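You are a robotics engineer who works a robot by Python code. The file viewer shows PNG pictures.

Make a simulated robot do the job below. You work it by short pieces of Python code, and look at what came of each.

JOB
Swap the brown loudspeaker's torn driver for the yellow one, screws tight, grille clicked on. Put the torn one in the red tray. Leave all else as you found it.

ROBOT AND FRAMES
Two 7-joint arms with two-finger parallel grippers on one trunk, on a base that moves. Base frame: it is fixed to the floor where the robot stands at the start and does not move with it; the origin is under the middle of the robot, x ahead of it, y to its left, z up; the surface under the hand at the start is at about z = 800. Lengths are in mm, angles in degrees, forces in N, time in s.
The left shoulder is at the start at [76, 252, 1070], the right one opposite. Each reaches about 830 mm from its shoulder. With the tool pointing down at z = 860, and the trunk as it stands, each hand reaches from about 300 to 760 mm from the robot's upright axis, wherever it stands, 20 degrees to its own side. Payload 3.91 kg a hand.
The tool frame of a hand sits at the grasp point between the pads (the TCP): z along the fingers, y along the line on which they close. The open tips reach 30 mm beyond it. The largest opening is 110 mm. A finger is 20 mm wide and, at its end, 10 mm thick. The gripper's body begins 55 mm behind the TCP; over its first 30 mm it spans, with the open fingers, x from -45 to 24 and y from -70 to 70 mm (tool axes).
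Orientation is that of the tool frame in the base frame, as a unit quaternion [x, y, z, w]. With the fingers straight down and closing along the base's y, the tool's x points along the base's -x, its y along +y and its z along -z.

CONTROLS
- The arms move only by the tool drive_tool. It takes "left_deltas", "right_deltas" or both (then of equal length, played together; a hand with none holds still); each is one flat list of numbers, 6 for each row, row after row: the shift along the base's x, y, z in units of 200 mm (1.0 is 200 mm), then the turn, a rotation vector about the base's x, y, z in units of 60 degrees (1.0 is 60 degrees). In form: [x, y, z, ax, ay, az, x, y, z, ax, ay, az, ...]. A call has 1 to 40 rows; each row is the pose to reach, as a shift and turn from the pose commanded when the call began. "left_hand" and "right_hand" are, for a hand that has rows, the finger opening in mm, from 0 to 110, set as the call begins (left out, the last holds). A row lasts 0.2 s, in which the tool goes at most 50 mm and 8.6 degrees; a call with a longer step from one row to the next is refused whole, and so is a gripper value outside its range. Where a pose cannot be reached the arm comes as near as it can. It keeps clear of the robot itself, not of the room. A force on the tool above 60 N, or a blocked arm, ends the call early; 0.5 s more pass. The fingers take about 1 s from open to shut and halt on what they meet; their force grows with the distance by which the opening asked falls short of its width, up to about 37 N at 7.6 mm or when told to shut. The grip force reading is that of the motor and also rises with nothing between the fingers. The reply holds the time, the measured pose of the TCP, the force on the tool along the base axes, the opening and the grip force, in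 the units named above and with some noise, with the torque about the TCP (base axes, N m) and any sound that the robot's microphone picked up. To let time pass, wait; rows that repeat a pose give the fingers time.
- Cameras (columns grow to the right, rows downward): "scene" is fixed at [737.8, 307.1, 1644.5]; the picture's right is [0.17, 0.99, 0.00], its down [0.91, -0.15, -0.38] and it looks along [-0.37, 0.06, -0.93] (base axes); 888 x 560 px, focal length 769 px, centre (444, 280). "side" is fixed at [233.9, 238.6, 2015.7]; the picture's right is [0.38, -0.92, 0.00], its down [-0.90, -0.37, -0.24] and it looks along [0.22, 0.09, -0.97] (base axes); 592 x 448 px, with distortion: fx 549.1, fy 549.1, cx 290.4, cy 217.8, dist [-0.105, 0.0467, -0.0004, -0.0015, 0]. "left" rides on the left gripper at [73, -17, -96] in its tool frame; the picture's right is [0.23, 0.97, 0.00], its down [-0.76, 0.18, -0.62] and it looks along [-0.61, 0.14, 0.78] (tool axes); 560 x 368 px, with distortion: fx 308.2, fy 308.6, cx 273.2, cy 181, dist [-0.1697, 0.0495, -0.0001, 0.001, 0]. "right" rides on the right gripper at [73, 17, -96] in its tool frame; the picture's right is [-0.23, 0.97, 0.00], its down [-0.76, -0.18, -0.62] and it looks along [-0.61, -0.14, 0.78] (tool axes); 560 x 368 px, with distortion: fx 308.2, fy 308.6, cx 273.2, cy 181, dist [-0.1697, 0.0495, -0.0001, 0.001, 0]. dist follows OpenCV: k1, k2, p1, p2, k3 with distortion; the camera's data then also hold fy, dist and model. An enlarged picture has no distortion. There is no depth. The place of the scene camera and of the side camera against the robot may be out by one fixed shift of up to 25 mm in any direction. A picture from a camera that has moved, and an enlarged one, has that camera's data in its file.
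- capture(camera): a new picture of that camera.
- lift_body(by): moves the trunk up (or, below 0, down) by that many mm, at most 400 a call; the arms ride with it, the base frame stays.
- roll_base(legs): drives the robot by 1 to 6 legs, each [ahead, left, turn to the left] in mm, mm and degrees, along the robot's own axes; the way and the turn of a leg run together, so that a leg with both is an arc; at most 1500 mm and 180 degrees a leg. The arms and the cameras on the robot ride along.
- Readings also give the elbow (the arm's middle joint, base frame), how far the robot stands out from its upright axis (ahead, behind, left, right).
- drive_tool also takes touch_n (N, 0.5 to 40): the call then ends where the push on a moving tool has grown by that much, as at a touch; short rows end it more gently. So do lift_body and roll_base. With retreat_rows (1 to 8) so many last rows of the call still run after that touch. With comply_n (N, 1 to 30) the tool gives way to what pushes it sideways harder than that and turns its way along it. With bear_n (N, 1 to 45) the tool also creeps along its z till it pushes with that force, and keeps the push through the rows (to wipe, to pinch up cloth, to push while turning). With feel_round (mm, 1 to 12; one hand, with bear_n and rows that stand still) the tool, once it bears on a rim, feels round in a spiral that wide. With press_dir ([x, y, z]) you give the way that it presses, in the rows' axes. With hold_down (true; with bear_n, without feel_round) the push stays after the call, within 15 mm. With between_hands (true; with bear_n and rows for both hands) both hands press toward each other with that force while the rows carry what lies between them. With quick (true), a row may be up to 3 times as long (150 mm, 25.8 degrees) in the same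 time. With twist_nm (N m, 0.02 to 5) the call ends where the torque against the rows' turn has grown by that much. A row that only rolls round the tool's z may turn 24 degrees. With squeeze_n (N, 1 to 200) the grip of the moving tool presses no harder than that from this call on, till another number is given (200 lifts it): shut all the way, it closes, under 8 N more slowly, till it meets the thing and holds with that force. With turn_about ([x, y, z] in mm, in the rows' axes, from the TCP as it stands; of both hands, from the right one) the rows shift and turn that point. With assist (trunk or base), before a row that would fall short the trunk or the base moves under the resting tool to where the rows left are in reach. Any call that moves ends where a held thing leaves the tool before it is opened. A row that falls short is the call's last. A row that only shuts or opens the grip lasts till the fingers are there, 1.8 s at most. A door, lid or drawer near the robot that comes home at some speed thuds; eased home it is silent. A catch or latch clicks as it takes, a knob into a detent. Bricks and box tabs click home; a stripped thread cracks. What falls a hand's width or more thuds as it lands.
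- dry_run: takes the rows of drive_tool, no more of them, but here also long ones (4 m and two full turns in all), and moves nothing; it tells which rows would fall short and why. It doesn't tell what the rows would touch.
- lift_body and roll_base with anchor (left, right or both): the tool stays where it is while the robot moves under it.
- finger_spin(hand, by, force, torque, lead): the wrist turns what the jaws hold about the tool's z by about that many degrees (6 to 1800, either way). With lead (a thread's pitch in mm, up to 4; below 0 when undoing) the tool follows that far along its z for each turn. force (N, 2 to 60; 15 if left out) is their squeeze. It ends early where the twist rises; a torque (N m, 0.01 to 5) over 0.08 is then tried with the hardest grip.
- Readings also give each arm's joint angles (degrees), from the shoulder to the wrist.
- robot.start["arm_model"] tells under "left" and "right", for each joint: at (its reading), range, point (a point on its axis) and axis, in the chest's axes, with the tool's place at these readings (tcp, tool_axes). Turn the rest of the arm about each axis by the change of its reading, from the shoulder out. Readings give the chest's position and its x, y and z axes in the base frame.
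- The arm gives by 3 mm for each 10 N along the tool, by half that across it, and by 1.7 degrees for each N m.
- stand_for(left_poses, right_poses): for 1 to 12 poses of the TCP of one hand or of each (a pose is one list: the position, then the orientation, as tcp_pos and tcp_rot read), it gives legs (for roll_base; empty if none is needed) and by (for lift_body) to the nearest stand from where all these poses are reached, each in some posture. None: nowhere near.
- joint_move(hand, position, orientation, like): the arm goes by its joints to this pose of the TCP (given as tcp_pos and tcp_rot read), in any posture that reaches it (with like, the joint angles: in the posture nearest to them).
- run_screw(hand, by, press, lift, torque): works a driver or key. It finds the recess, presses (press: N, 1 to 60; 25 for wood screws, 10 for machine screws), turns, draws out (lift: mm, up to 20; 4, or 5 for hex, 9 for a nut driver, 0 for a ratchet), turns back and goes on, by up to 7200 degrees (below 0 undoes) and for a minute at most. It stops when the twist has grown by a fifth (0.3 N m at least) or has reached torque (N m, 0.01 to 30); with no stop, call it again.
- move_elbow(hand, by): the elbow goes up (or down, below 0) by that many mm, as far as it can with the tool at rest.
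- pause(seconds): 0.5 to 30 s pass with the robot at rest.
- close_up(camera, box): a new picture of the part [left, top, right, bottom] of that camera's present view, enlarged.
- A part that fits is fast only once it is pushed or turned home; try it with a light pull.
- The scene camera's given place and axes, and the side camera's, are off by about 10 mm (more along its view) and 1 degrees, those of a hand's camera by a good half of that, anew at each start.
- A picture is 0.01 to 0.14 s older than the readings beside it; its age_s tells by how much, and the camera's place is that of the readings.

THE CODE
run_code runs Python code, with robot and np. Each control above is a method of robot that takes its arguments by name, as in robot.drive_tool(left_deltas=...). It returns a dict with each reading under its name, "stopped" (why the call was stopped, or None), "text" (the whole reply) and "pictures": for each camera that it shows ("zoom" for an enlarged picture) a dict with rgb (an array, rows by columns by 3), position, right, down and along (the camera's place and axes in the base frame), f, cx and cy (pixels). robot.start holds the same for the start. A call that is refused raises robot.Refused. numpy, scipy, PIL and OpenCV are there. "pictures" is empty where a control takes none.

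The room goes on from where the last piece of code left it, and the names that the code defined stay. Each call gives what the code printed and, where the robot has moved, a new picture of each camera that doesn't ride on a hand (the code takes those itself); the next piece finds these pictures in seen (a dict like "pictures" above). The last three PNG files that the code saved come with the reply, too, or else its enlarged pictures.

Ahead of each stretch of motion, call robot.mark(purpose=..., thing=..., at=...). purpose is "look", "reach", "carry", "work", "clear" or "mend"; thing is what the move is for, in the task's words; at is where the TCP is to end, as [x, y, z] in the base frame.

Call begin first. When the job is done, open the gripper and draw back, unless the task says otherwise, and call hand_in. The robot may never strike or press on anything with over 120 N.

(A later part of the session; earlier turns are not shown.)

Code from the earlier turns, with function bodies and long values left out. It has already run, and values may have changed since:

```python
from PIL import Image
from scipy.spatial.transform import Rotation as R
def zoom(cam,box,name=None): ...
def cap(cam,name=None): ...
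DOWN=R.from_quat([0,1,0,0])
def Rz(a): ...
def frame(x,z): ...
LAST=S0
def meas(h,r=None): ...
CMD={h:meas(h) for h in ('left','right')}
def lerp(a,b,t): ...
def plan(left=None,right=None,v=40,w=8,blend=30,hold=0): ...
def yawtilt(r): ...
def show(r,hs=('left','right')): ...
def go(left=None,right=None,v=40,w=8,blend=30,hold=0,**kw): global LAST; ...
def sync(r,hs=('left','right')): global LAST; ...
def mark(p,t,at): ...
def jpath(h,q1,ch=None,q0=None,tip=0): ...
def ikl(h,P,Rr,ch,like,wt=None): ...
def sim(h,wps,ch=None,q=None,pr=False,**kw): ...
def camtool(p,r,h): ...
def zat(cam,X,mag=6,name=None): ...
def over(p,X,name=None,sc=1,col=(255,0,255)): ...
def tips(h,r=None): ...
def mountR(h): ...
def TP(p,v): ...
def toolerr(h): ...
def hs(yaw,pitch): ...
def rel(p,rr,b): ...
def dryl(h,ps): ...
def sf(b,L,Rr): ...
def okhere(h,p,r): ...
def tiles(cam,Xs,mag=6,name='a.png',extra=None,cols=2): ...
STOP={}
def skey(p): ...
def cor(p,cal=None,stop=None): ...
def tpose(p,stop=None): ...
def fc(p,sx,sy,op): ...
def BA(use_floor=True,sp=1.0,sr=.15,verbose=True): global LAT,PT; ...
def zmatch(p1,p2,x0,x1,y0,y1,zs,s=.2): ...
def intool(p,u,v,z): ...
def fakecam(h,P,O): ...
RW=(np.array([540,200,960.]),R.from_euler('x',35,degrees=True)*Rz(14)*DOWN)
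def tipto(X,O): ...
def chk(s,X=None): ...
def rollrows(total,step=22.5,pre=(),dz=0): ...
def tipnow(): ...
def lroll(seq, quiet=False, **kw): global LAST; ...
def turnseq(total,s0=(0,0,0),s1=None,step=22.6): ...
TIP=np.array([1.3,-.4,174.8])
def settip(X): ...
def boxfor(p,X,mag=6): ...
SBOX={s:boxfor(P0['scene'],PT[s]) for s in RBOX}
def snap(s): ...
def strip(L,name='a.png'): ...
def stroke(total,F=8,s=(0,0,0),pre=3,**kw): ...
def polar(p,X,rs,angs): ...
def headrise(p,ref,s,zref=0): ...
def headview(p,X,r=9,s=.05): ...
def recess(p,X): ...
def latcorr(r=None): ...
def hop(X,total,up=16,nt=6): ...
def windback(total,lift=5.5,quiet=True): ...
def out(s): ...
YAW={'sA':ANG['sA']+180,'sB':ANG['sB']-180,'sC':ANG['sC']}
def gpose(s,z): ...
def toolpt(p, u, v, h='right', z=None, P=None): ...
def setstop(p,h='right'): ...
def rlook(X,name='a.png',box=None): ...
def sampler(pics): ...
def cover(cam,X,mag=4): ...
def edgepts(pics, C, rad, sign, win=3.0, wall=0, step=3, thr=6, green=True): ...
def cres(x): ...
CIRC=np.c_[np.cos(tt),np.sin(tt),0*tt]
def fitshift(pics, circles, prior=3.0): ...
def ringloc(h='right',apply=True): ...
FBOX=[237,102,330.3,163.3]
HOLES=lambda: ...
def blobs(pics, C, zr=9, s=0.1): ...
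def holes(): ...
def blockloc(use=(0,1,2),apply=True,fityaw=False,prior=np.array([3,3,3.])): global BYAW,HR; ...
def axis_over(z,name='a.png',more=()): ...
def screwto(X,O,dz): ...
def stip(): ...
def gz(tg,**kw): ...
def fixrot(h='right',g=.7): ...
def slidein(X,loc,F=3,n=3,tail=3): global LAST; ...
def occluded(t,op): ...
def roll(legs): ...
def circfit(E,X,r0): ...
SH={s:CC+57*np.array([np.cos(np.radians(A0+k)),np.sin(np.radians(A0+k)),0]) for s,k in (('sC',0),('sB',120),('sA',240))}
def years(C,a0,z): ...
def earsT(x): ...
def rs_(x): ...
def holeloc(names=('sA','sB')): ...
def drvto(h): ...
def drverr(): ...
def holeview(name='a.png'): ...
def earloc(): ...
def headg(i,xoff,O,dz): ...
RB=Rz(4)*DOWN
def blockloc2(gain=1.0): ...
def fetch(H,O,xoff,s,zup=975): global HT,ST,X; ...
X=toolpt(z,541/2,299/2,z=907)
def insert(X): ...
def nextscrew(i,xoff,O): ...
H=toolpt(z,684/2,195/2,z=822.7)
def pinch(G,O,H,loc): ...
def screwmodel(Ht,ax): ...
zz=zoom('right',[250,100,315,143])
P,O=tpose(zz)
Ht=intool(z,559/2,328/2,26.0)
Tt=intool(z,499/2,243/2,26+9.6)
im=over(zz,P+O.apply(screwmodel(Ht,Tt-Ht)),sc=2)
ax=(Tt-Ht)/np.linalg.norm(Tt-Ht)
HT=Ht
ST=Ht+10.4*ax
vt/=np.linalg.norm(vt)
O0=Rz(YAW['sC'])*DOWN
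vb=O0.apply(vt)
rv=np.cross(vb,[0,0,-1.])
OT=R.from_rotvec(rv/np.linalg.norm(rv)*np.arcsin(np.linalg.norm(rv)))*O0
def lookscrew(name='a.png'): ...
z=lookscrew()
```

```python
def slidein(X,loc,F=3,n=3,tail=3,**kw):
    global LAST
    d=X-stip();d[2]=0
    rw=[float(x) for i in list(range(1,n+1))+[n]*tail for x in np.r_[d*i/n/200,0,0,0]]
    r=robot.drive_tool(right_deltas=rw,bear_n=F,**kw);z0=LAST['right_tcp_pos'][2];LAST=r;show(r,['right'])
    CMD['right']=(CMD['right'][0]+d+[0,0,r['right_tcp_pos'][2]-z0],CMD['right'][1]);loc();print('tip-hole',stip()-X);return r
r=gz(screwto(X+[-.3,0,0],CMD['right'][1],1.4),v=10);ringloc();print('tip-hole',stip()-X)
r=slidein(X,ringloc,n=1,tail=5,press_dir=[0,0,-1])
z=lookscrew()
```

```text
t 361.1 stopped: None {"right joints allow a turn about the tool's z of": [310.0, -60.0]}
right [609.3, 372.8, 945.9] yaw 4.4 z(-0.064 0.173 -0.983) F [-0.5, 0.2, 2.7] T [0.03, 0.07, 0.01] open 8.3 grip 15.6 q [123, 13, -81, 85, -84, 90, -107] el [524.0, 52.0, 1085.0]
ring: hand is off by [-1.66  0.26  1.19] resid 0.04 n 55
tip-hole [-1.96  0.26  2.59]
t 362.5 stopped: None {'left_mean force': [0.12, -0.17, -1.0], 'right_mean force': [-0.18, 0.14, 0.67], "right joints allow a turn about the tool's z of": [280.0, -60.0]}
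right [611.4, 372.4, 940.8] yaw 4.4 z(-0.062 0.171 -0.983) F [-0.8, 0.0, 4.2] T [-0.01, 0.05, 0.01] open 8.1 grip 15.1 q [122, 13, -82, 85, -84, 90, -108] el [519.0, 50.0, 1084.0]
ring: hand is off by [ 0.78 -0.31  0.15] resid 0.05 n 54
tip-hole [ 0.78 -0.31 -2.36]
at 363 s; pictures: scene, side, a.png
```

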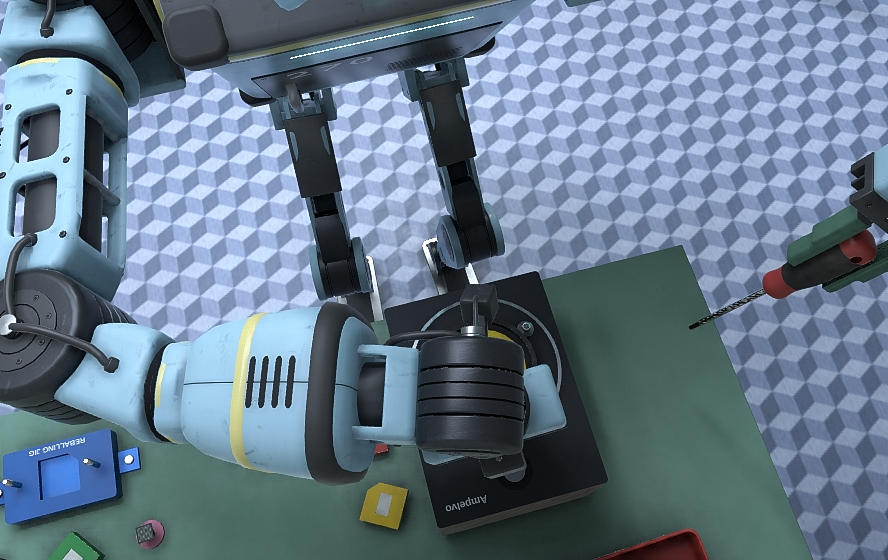

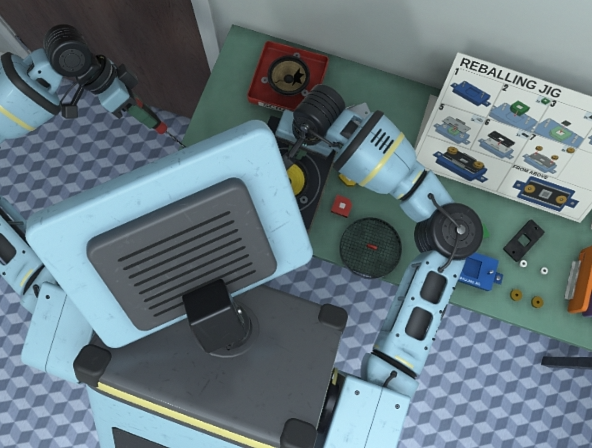

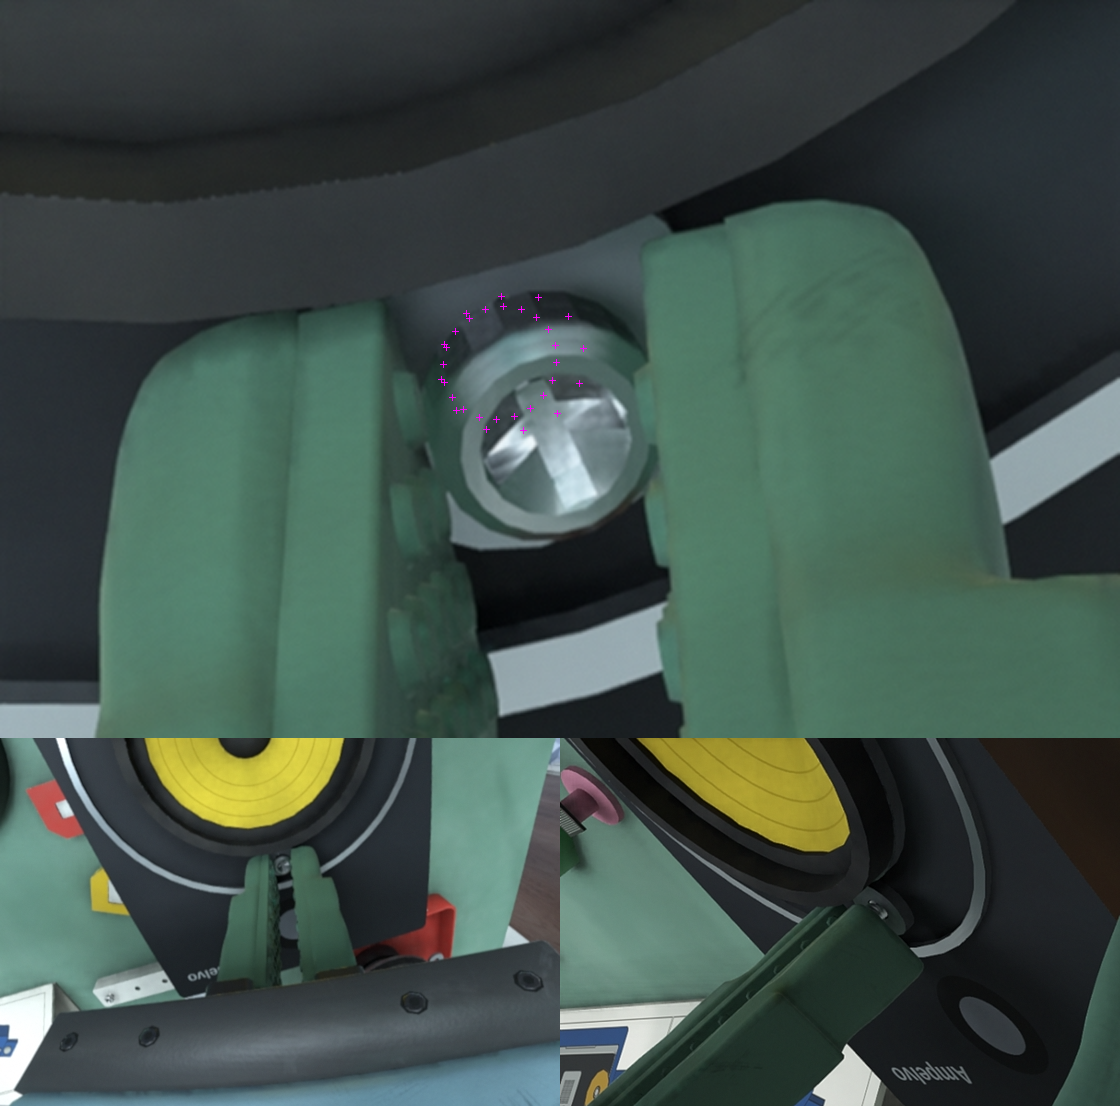

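```python
P,O0=CMD['right']
mark('clear','screw',P+[0,0,30])
r=gz((P,None),right_hand=17);ringloc()
z=lookscrew()
over(z,[X+[0,0,7.8],X],'b.png',2);
```

```text
t 363.5 stopped: None {'left_mean force': [-0.15, -0.31, -1.27], 'right_mean force': [-0.06, 0.22, 0.01], "right joints allow a turn about the tool's z of": [280.0, -60.0]}
right [611.5, 372.4, 940.8] yaw 4.3 z(-0.064 0.169 -0.984) F [0.9, -1.1, -0.2] T [0.01, 0.01, 0.02] open 17.2 grip 0.1 q [122, 13, -82, 84, -84, 90, -108] el [520.0, 53.0, 1082.0]
ring: hand is off by [ 0.03 -0.01 -0.02] resid 0.05 n 54
at 364 s; pictures: scene, side, a.png, b.png
```

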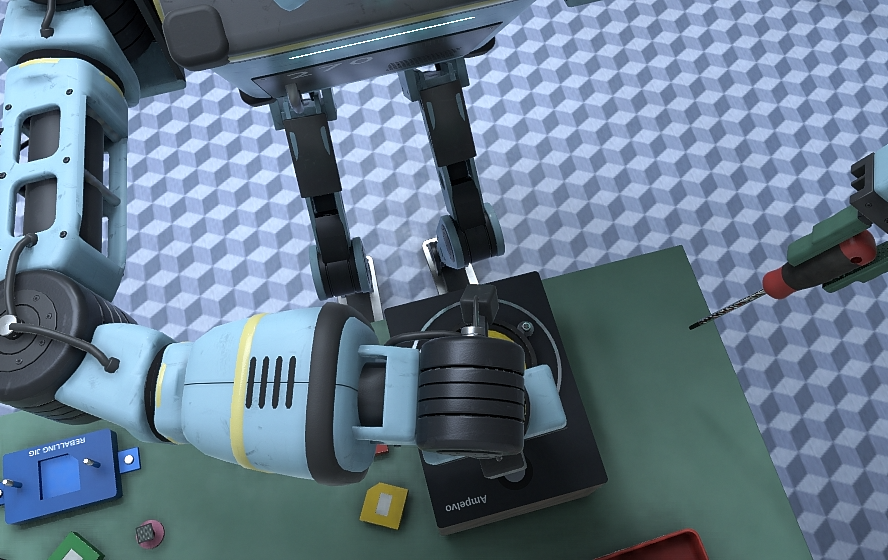

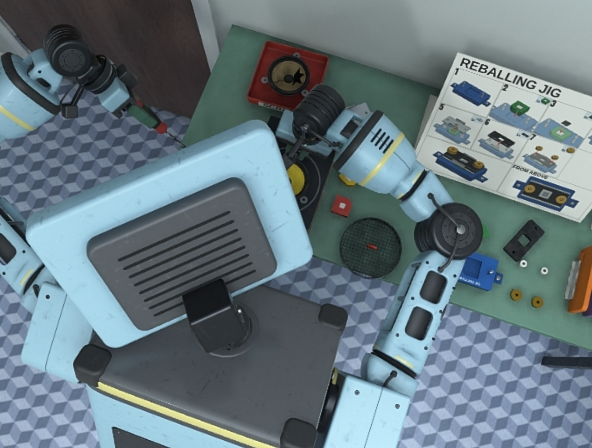

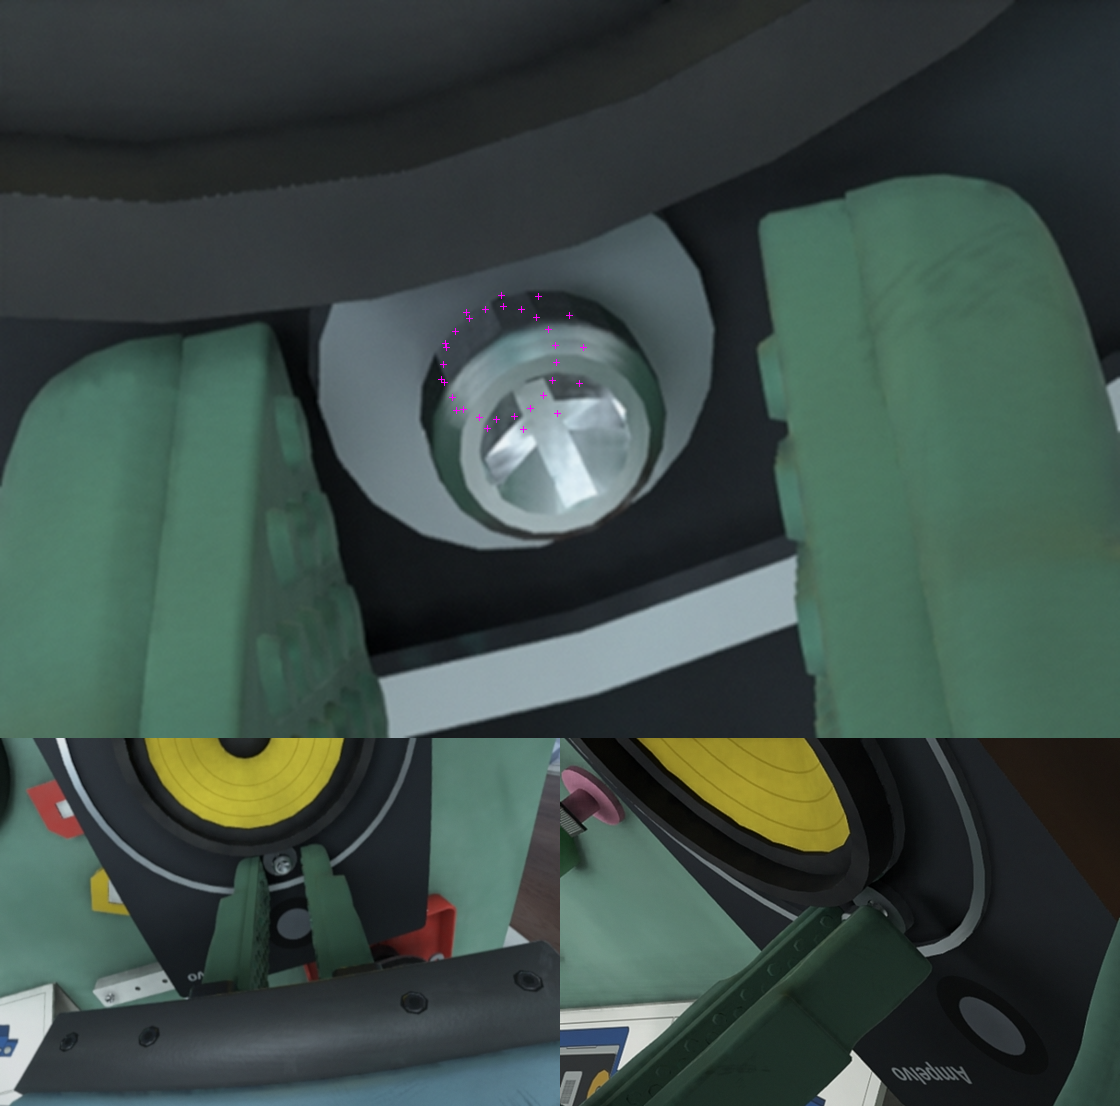

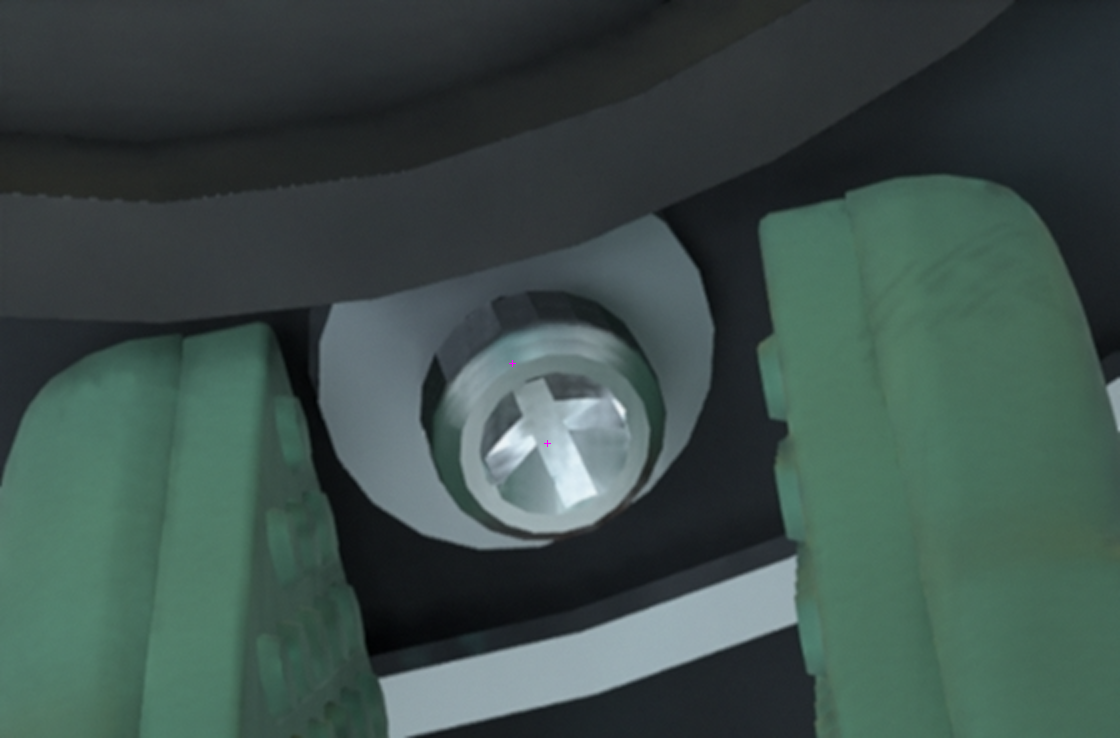

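```python
def coarse(h='right',g=.8):
    p=cap(h);STOP.pop(skey(p),None);P=(tpose(p)[0]+meas(h)[0])/2;CMD[h]=(CMD[h][0]+g*(P-CMD[h][0]),CMD[h][1])
P,O0=CMD['right'];tg=headg(2,-4.5,RB,10)
mark('reach','screw',headg(2,-4.5,RB,0)[0])
c=[(P+[2,-3,32],O0),(np.r_[tg[0][:2]+[-25,25],970],RB),(tg[0]+[0,0,40],RB),tg]
r=go(right=c,blend=16)
fixrot();coarse();blockloc2()
z=rlook([holes()[2]+[0,0,6.7]]);zc2=zoom('scene',[410,295,565,450],'c.png');
```

```text
t 366.2 stopped: None {"right joints allow a turn about the tool's z of": [310.0, -30.0]}
right [742.9, 195.9, 856.6] yaw 3.9 z(-0.000 0.004 -1.000) F [0.1, 0.1, -0.5] T [0.0, 0.01, 0.02] open 17.2 grip 0.2 q [117, 24, -87, 66, -94, 89, -137] el [512.0, -10.0, 1052.0]
block edges: off by [-0.21 -0.4  -1.35] resid 0.01 n 75 ends [0, 21] near 33
at 366 s; pictures: scene, side, a.png, c.png
```

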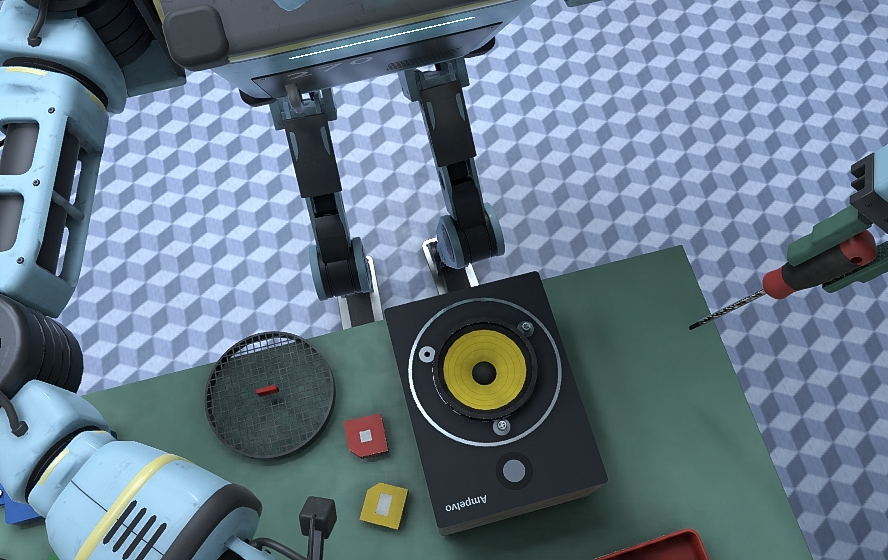

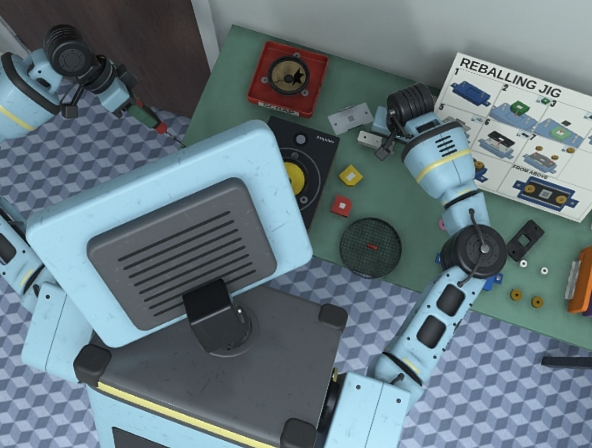

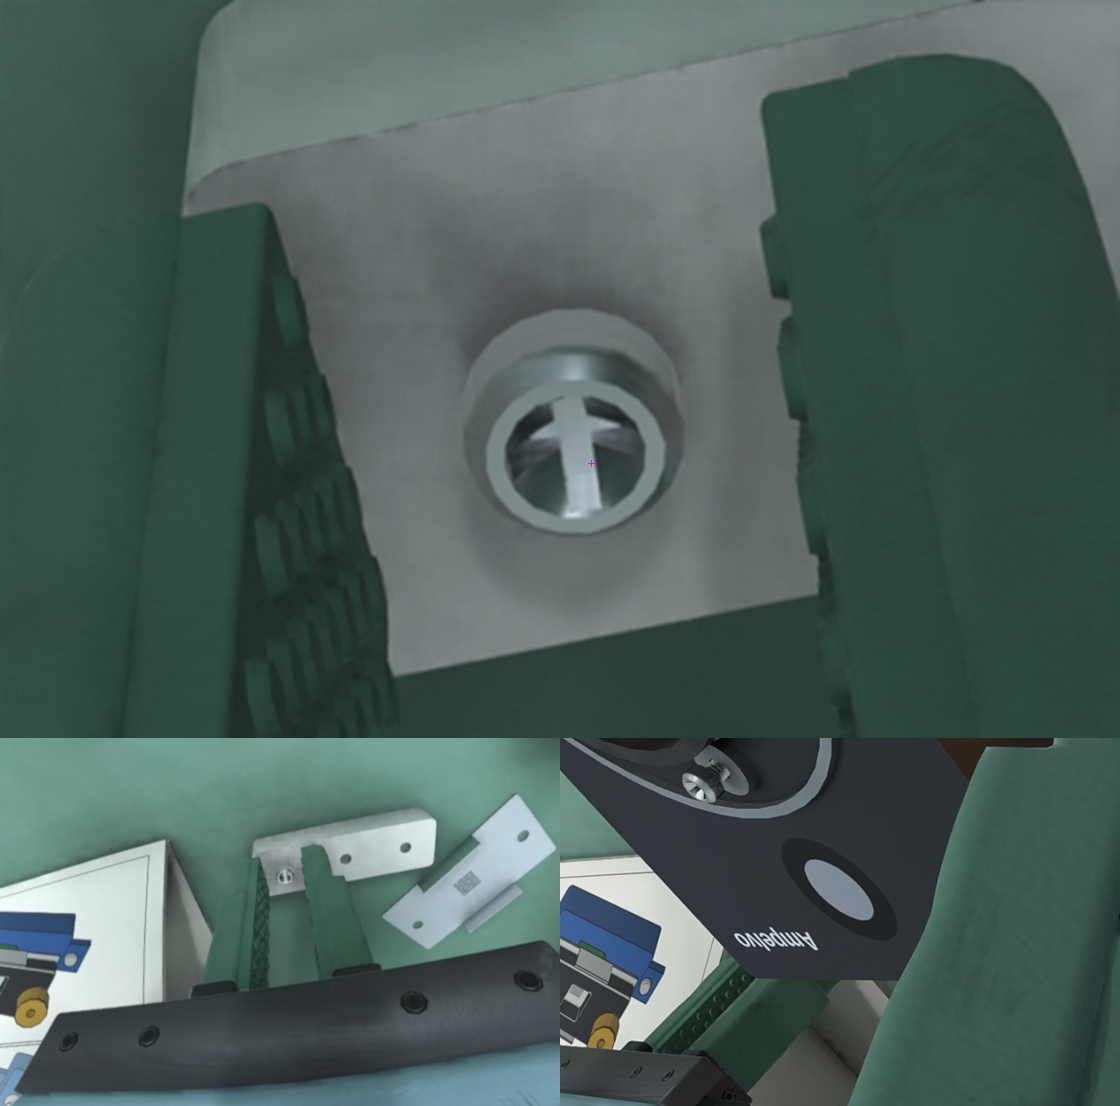

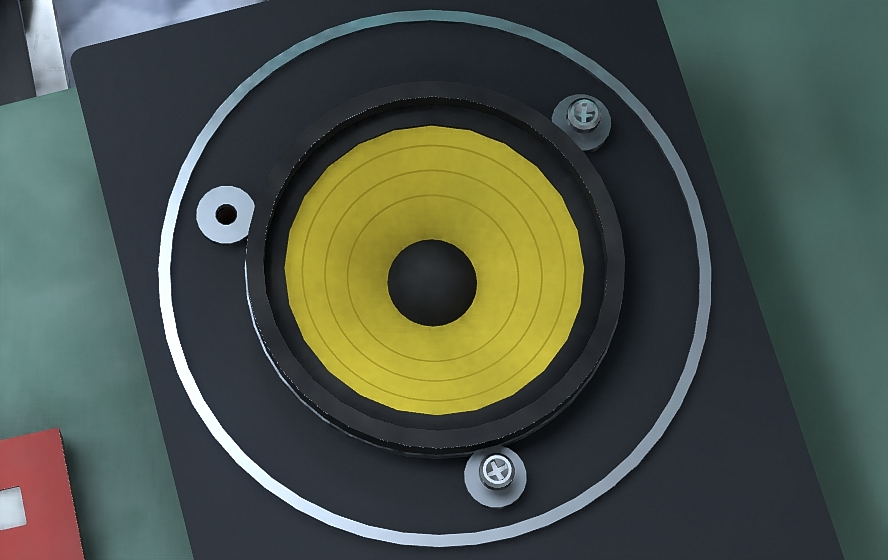

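```python
H=toolpt(z,576/2,457/2,z=822.7);print(H-holes()[2],CMD['right'][0])
def pinch(G,O,H,loc):
    r=go(right=[(G,O)],v=10);loc()
    e=CMD['right'][1].inv().apply(H-CMD['right'][0]);print('head in tool',e)
    if abs(e[1])>.8:
        r=go(right=[(CMD['right'][0]+CMD['right'][1].apply([0,e[1]*.8,0]),None)]);loc()
    r=go(right=[(CMD['right'][0],None)],right_hand=0,squeeze_n=15);loc()
    e=CMD['right'][1].inv().apply(H-CMD['right'][0]);print('head in tool',e);return e
_ringloc=ringloc
def ringloc(h='right',apply=True):
    p=cap(h);STOP.pop(skey(p),None)
    if np.linalg.norm((tpose(p)[0]+meas(h)[0])/2-CMD[h][0])>3: coarse(h)
    return _ringloc(h,apply)
z=fetch(H,RB,-4.5,'sA',zup=972)
```

```text
[-0.34 -0.54  6.7 ] [742.4  195.19 855.42]
t 367.1 stopped: None {"right joints allow a turn about the tool's z of": [310.0, -30.0]}
right [746.0, 196.3, 848.8] yaw 3.9 z(-0.002 0.004 -1.000) F [0.0, 0.6, 0.0] T [0.02, 0.0, -0.02] open 17.2 grip 0.1 q [117, 23, -87, 65, -94, 89, -138] el [512.0, -9.0, 1045.0]
block edges: off by [1.01 1.01 1.52] resid 0.0 n 68 ends [0, 21] near 26
head in tool [-3.42 -0.94 26.52]
t 367.6 stopped: None {"right joints allow a turn about the tool's z of": [310.0, -30.0]}
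right [745.0, 195.2, 849.7] yaw 3.9 z(-0.000 0.006 -1.000) F [-0.2, -0.3, 0.2] T [0.04, 0.0, 0.01] open 17.2 grip 0.0 q [117, 23, -87, 65, -94, 89, -138] el [511.0, -7.0, 1047.0]
block edges: off by [-0.24 -0.61 -0.13] resid 0.0 n 68 ends [0, 21] near 26
t 368.5 stopped: None {'left_mean force': [-0.06, -0.09, -0.71], 'right_mean force': [0.19, 0.21, -0.09], "right joints allow a turn about the tool's z of": [310.0, -30.0]}
right [745.1, 195.6, 849.5] yaw 3.9 z(-0.002 -0.002 -1.000) F [-0.2, 0.1, -0.7] T [0.02, 0.02, -0.05] open 8.1 grip 13.8 q [117, 23, -87, 65, -94, 89, -138] el [512.0, -8.0, 1051.0]
block edges: off by [ 0.26  0.05 -0.56] resid 0.0 n 74 ends [0, 21] near 28
head in tool [-3.44  0.37 25.83]
t 369.4 stopped: None {"right joints allow a turn about the tool's z of": [310.0, -30.0]}
right [745.2, 195.2, 856.0] yaw 3.9 z(-0.002 -0.002 -1.000) F [0.1, 0.5, 0.7] T [-0.03, -0.02, 0.01] open 8.1 grip 13.5 q [117, 23, -87, 65, -94, 90, -138] el [515.0, -7.0, 1050.0]
t 372.1 stopped: None {"right joints allow a turn about the tool's z of": [340.0, -20.0]}
right [522.7, 318.7, 956.5] yaw 64.1 z(-0.002 -0.001 -1.000) F [0.2, 0.6, -0.3] T [-0.02, -0.04, 0.0] open 8.1 grip 13.1 q [126, 20, -82, 109, -83, 98, -150] el [517.0, 16.0, 1100.0]
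ring: hand is off by [0.18 1.23 0.43] resid 0.05 n 87
tip-hole [ 0.14  1.19 11.43]
at 372 s; pictures: scene, side, a.png
```

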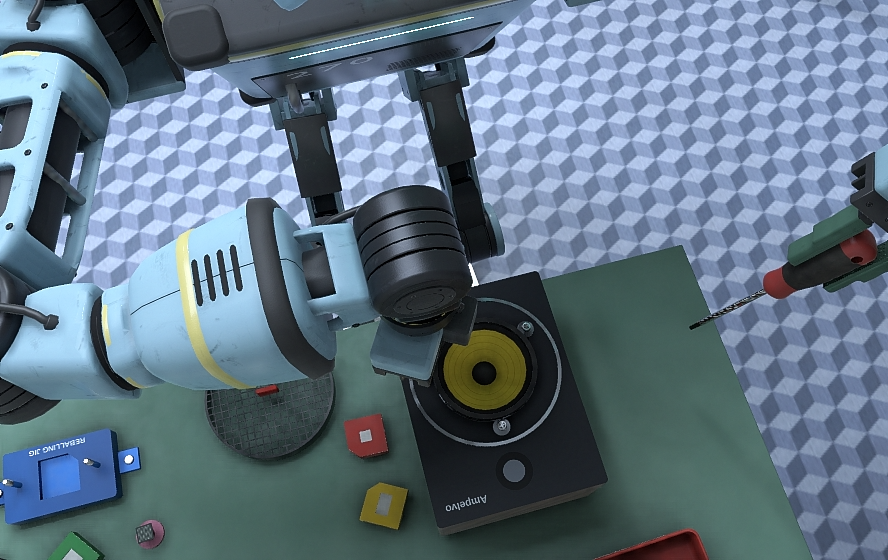

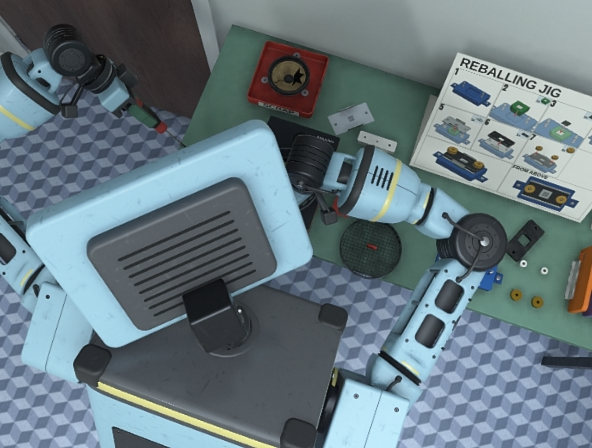

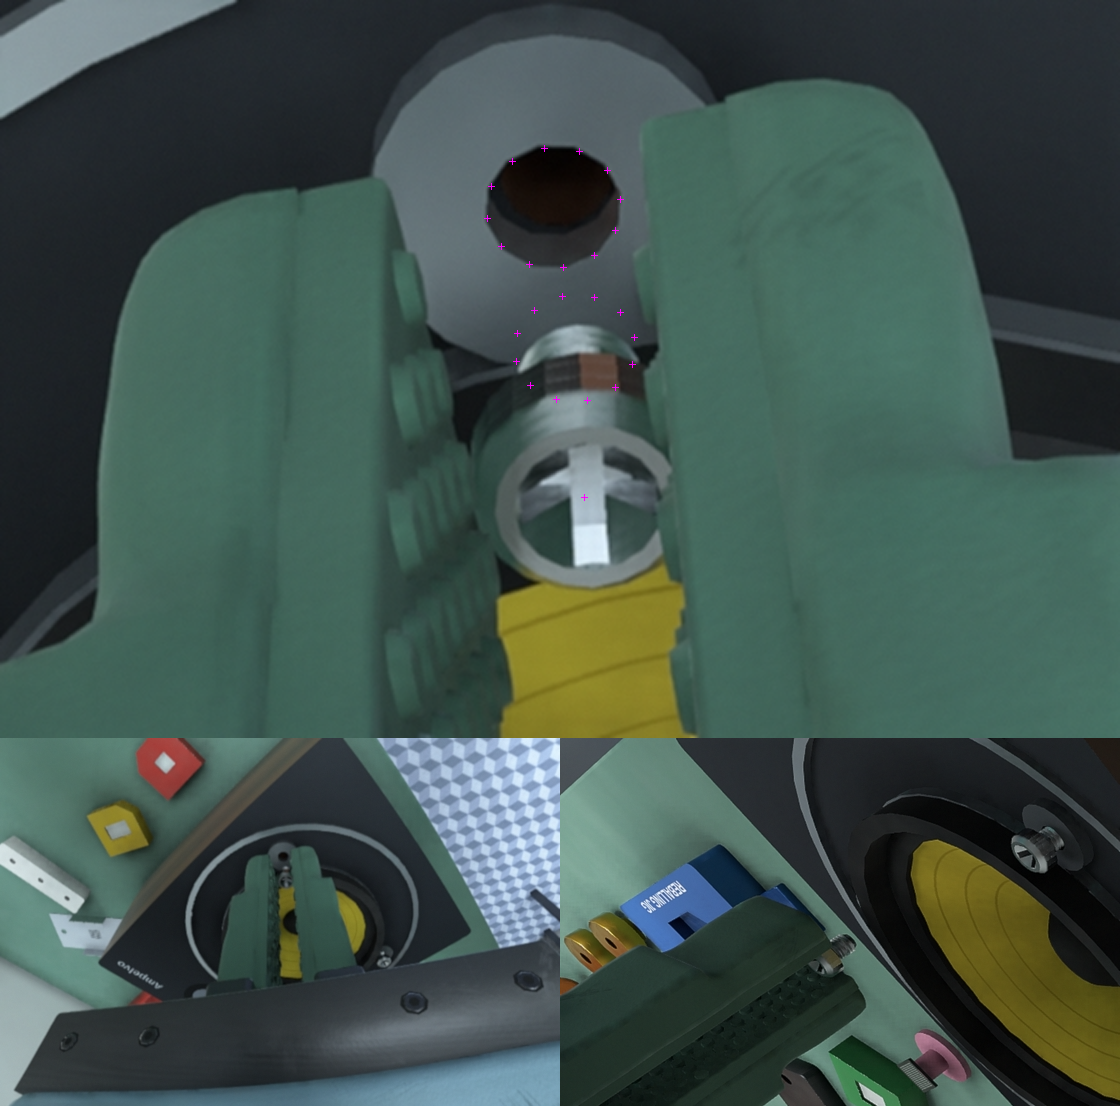

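```python
HT=intool(z,588/2,507/2,25.8);ST=HT+[0,-.2,10.5];print(HT)
z=insert(X)
```

```text
[-3.94  0.09 25.8 ]
t 373.0 stopped: None {"right joints allow a turn about the tool's z of": [340.0, -20.0]}
right [522.4, 316.4, 944.6] yaw 64.0 z(-0.004 -0.000 -1.000) F [-0.2, -0.4, -0.1] T [0.05, -0.03, 0.01] open 8.1 grip 13.7 q [125, 20, -83, 109, -84, 97, -150] el [517.0, 10.0, 1095.0]
ring: hand is off by [-0.18 -0.4  -1.74] resid 0.05 n 76
tip-hole [-0.18 -0.4  -0.14]
t 374.5 stopped: None {'left_mean force': [-0.11, 0.04, -0.95], 'right_mean force': [-0.25, -0.23, 2.37], "right joints allow a turn about the tool's z of": [340.0, -20.0]}
right [521.8, 318.3, 941.9] yaw 64.0 z(-0.004 -0.000 -1.000) F [-0.3, 0.2, 2.0] T [0.03, -0.03, 0.01] open 8.0 grip 13.4 q [125, 20, -83, 109, -84, 97, -150] el [517.0, 16.0, 1094.0]
ring: hand is off by [0.05 0.18 0.18] resid 0.05 n 73
tip-hole [ 0.05  0.18 -2.66]
at 375 s; pictures: scene, side, a.png
```

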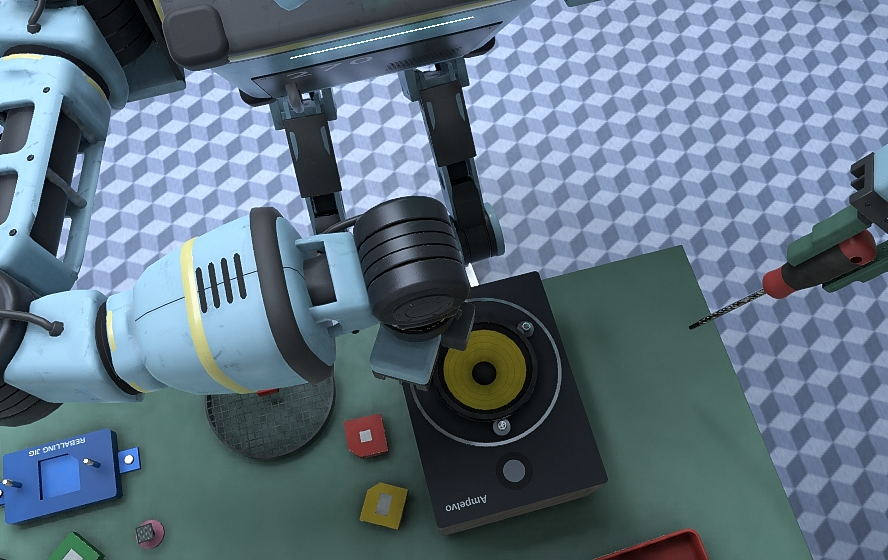

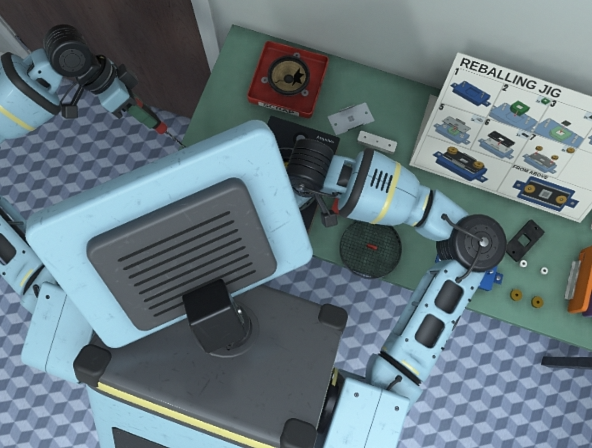

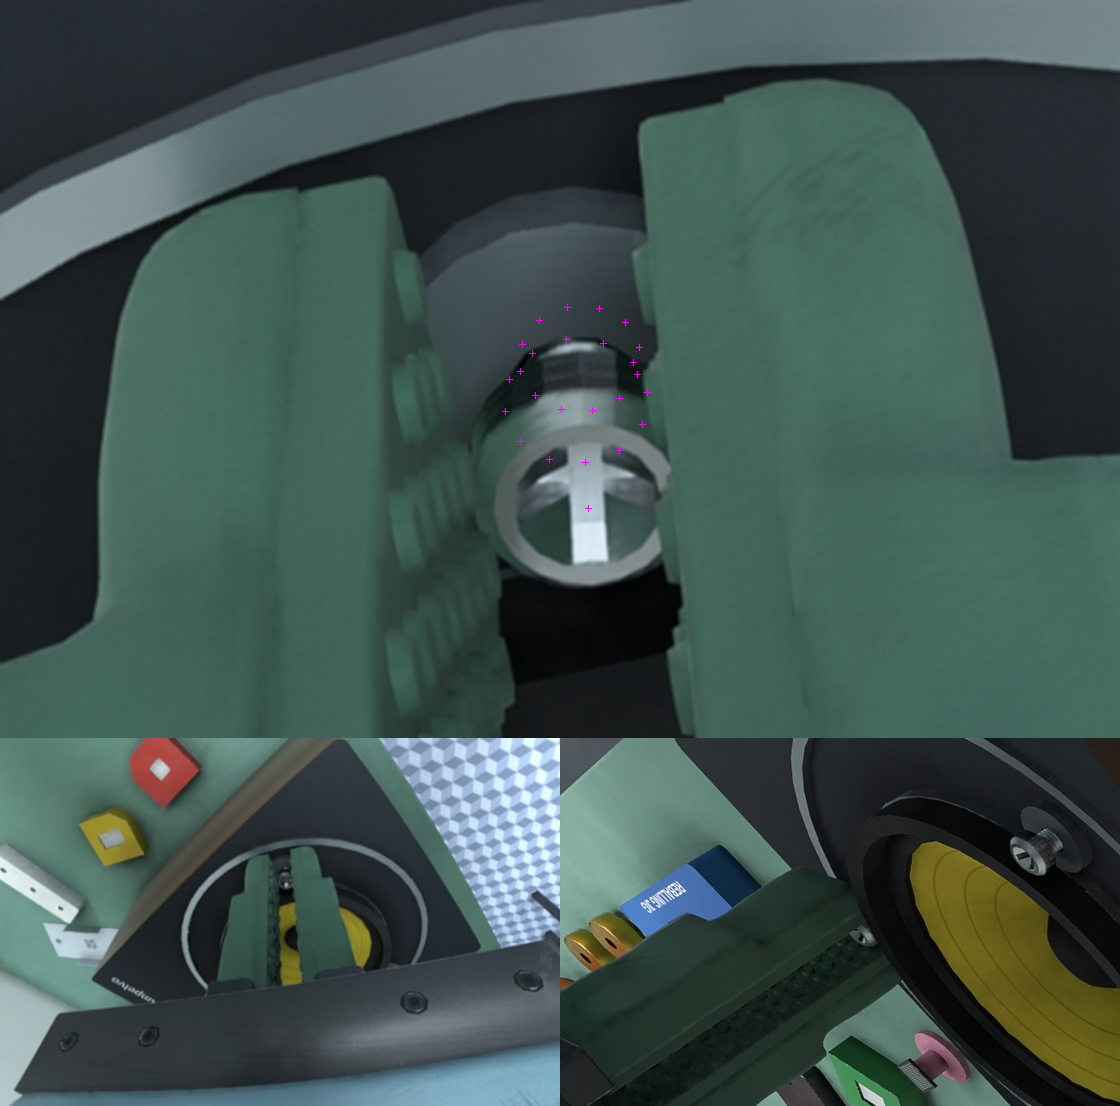

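```python
P,O0=CMD['right']
mark('clear','screw',RW[0])
r=gz((P,None),right_hand=20);ringloc();zA=zoom('right',FBOX)
zBs=zoom('scene',SBOX['sB']);zCs=zoom('scene',SBOX['sC'])
HZ=np.array([0,0,10.8])
strip([headview(p_,SH[s]+HZ) for p_,s in ((zBs,'sB'),(zCs,'sC'),(zA,'sA'))])
```

```text
t 375.1 stopped: None {'left_mean force': [0.09, 0.18, -0.56], 'right_mean force': [-0.12, -0.19, 0.7], "right joints allow a turn about the tool's z of": [340.0, -20.0]}
right [523.3, 317.8, 940.6] yaw 64.0 z(-0.004 -0.000 -1.000) F [-0.4, -0.3, 0.2] T [0.0, 0.0, -0.03] open 20.3 grip 0.1 q [124, 20, -83, 109, -85, 97, -150] el [516.0, 14.0, 1091.0]
ring: hand is off by [ 0.03  0.06 -1.11] resid 0.05 n 68
at 375 s; pictures: scene, side, a.png
```

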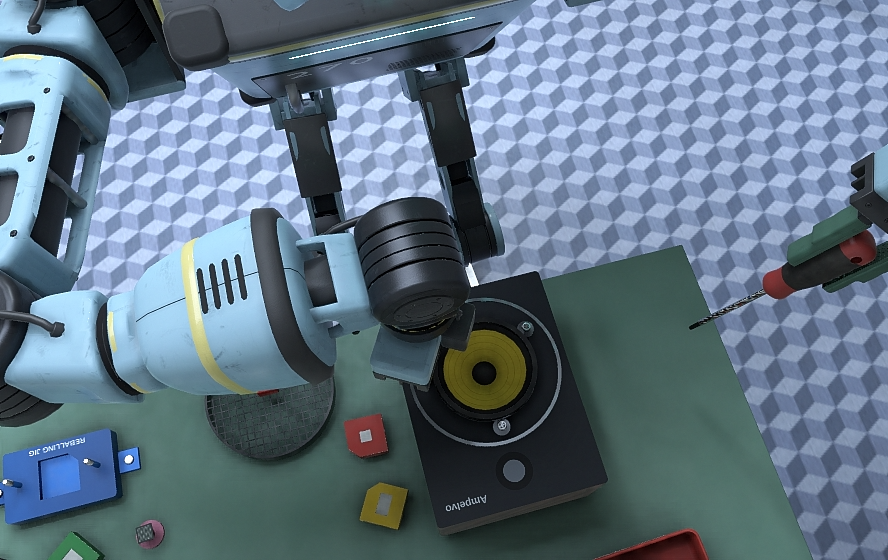

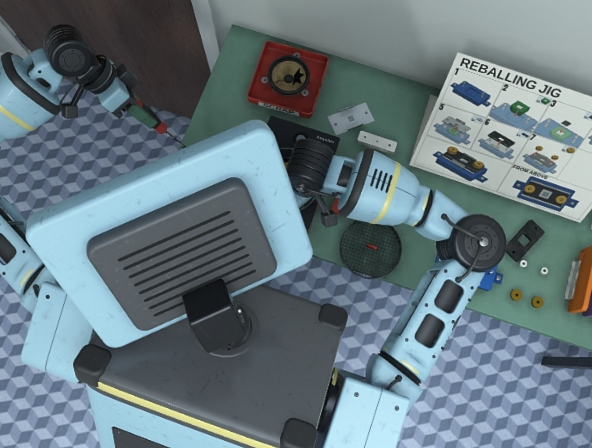

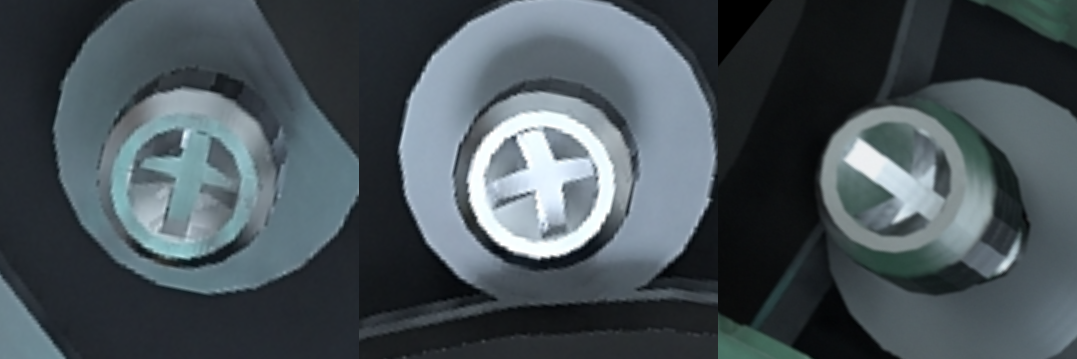

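```python
coarse('left',.6);fixrot('left')
P,O0=CMD['right']
cr=[(P+[0,0,30],O0),([530,270,972],lerp((P,O0),RW,.3)[1]),RW]
OLb=Rz(67)*DOWN
cl=[([535,590,1105],R.from_euler('x',-12,degrees=True)*Rz(5)*DOWN),tipto(SH['sB']+HZ+[0,0,32],OLb),tipto(SH['sB']+HZ+[0,0,9],OLb)]
a_,PS=plan(left=cl,right=cr,blend=16);print(robot.dry_run(**a_)['text'])
print(np.array([np.r_[p+o.apply(TIP),p2] for (p,o),(p2,o2) in zip(PS['left'],PS['right'])]).round())
mark('reach','screw',cl[-1][0])
r=go(left=cl,right=cr,blend=16)
fixrot('left');ringloc('left');print('tip-head',tipnow()-SH['sB']-HZ)
pr=cap('right');RBOX={s:boxfor(pr,PT[s]+[0,0,5]) for s in ('sA','sB','sC')}
CH=chk('sB',SH['sB']+HZ)
```

```text
every row is in reach
[[537. 588. 871. 522. 318. 949.]
 [539. 582. 880. 523. 314. 966.]
 [540. 575. 892. 525. 302. 970.]
 [539. 568. 904. 527. 289. 971.]
 [538. 562. 916. 529. 278. 971.]
 [535. 555. 929. 530. 268. 971.]
 [534. 542. 935. 532. 259. 970.]
 [533. 525. 936. 533. 252. 969.]
 [532. 508. 938. 534. 244. 968.]
 [531. 492. 939. 535. 236. 966.]
 [529. 475. 941. 536. 228. 965.]
 [526. 459. 942. 537. 221. 964.]
 [522. 442. 944. 538. 213. 962.]
 [519. 428. 945. 539. 207. 961.]
 [517. 420. 935. 540. 202. 960.]
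 [517. 420. 924. 540. 200. 960.]]
t 378.8 stopped: None {"left joints allow a turn about the tool's z of": [320.0, -40.0], "right joints allow a turn about the tool's z of": [300.0, -50.0]}
left [517.0, 419.8, 1097.0] yaw 66.9 z(-0.004 0.002 -1.000) F [-0.6, -0.3, -0.9] T [0.0, 0.02, 0.01] open 32.5 grip 36.8 q [156, 24, -94, 101, 123, -94, 139] el [400.0, 704.0, 1250.0]
right [539.5, 200.8, 960.0] yaw 11.5 z(0.003 0.573 -0.820) F [-0.4, -0.3, 0.2] T [-0.01, -0.02, 0.01] open 20.3 grip 0.0 q [111, 58, -69, 124, -76, 70, -125] el [406.0, -179.0, 1044.0]
ring: hand is off by [-0.25  0.04 -3.41] resid 0.04 n 63
tip-head [-0.69  0.25  5.59]
at 379 s; pictures: scene, side, a.png
```

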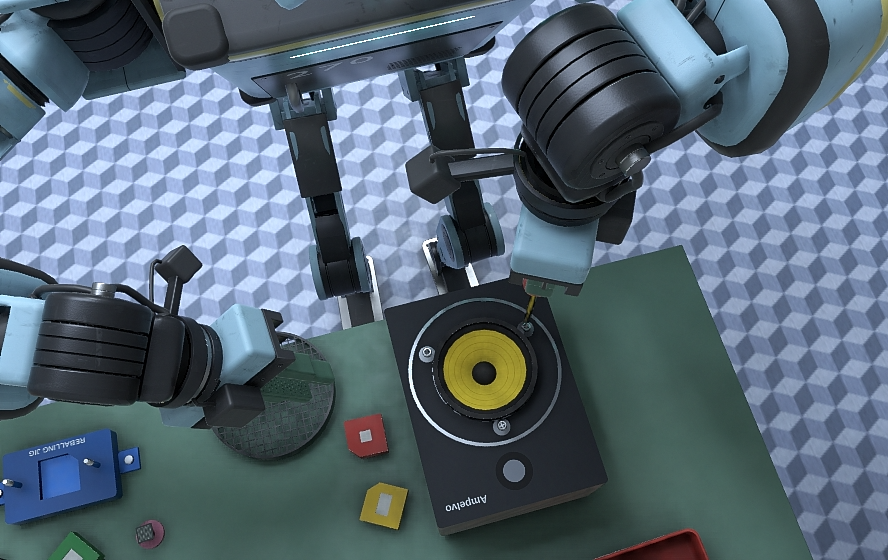

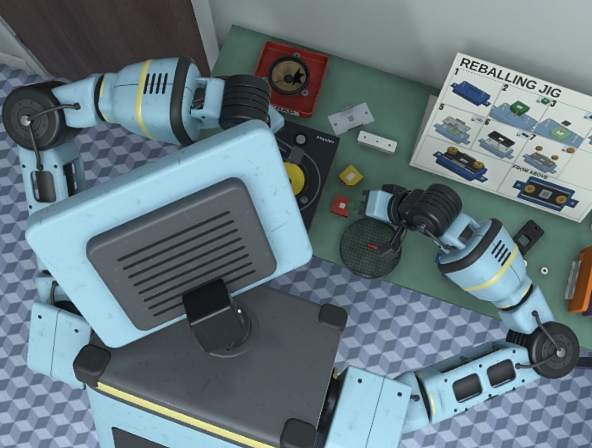

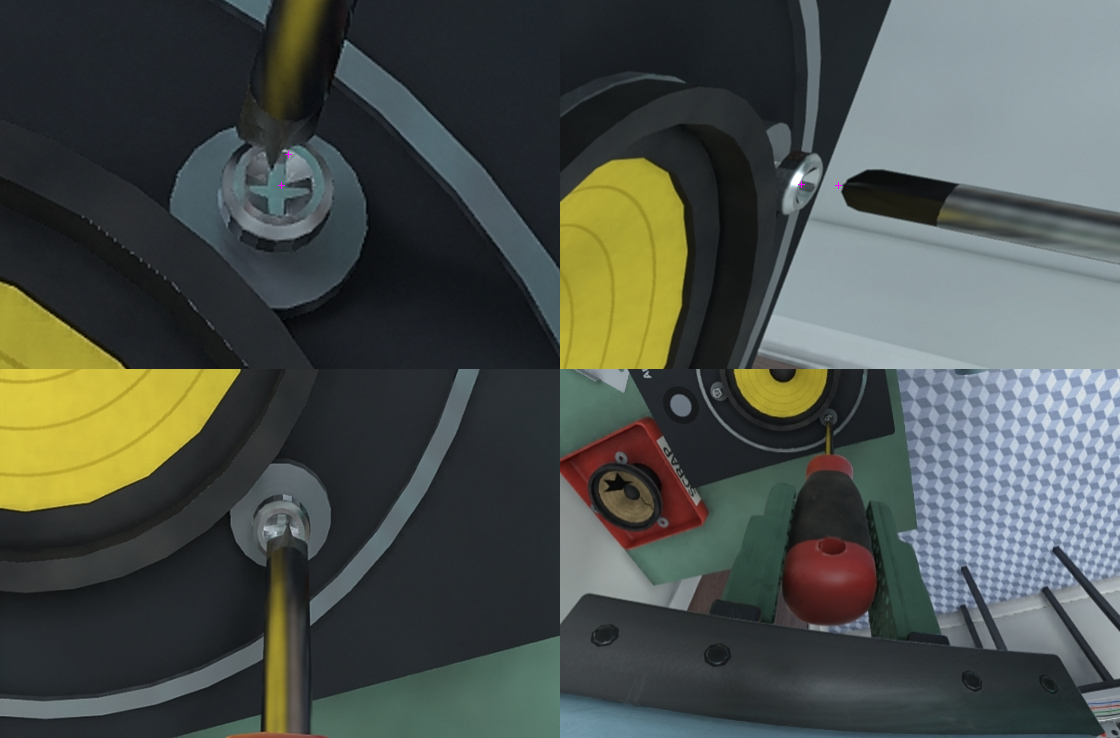

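```python
TIP=np.array([1.3,0.1,174.8]);settip(SH['sB']+HZ+[-.6,.2,5.6])
mark('work','screw',SH['sB']+[0,0,180])
SN=[snap('sB')]
stroke(-262,F=5,s=(.6,-.2,0),pre=4,twist_nm=.3);SN.append(snap('sB'))
print(headrise(zoom('scene',SBOX['sB']),zBs,'sB',3.6))
strip(SN)
```

```text
t 383.1 tip [516.65 419.52 912.28] F [0.5, -0.2, 5.4] T [0.0, -0.1, 0.0] None None
(3.3, np.float64(0.68))
at 383 s; pictures: scene, side, a.png
```

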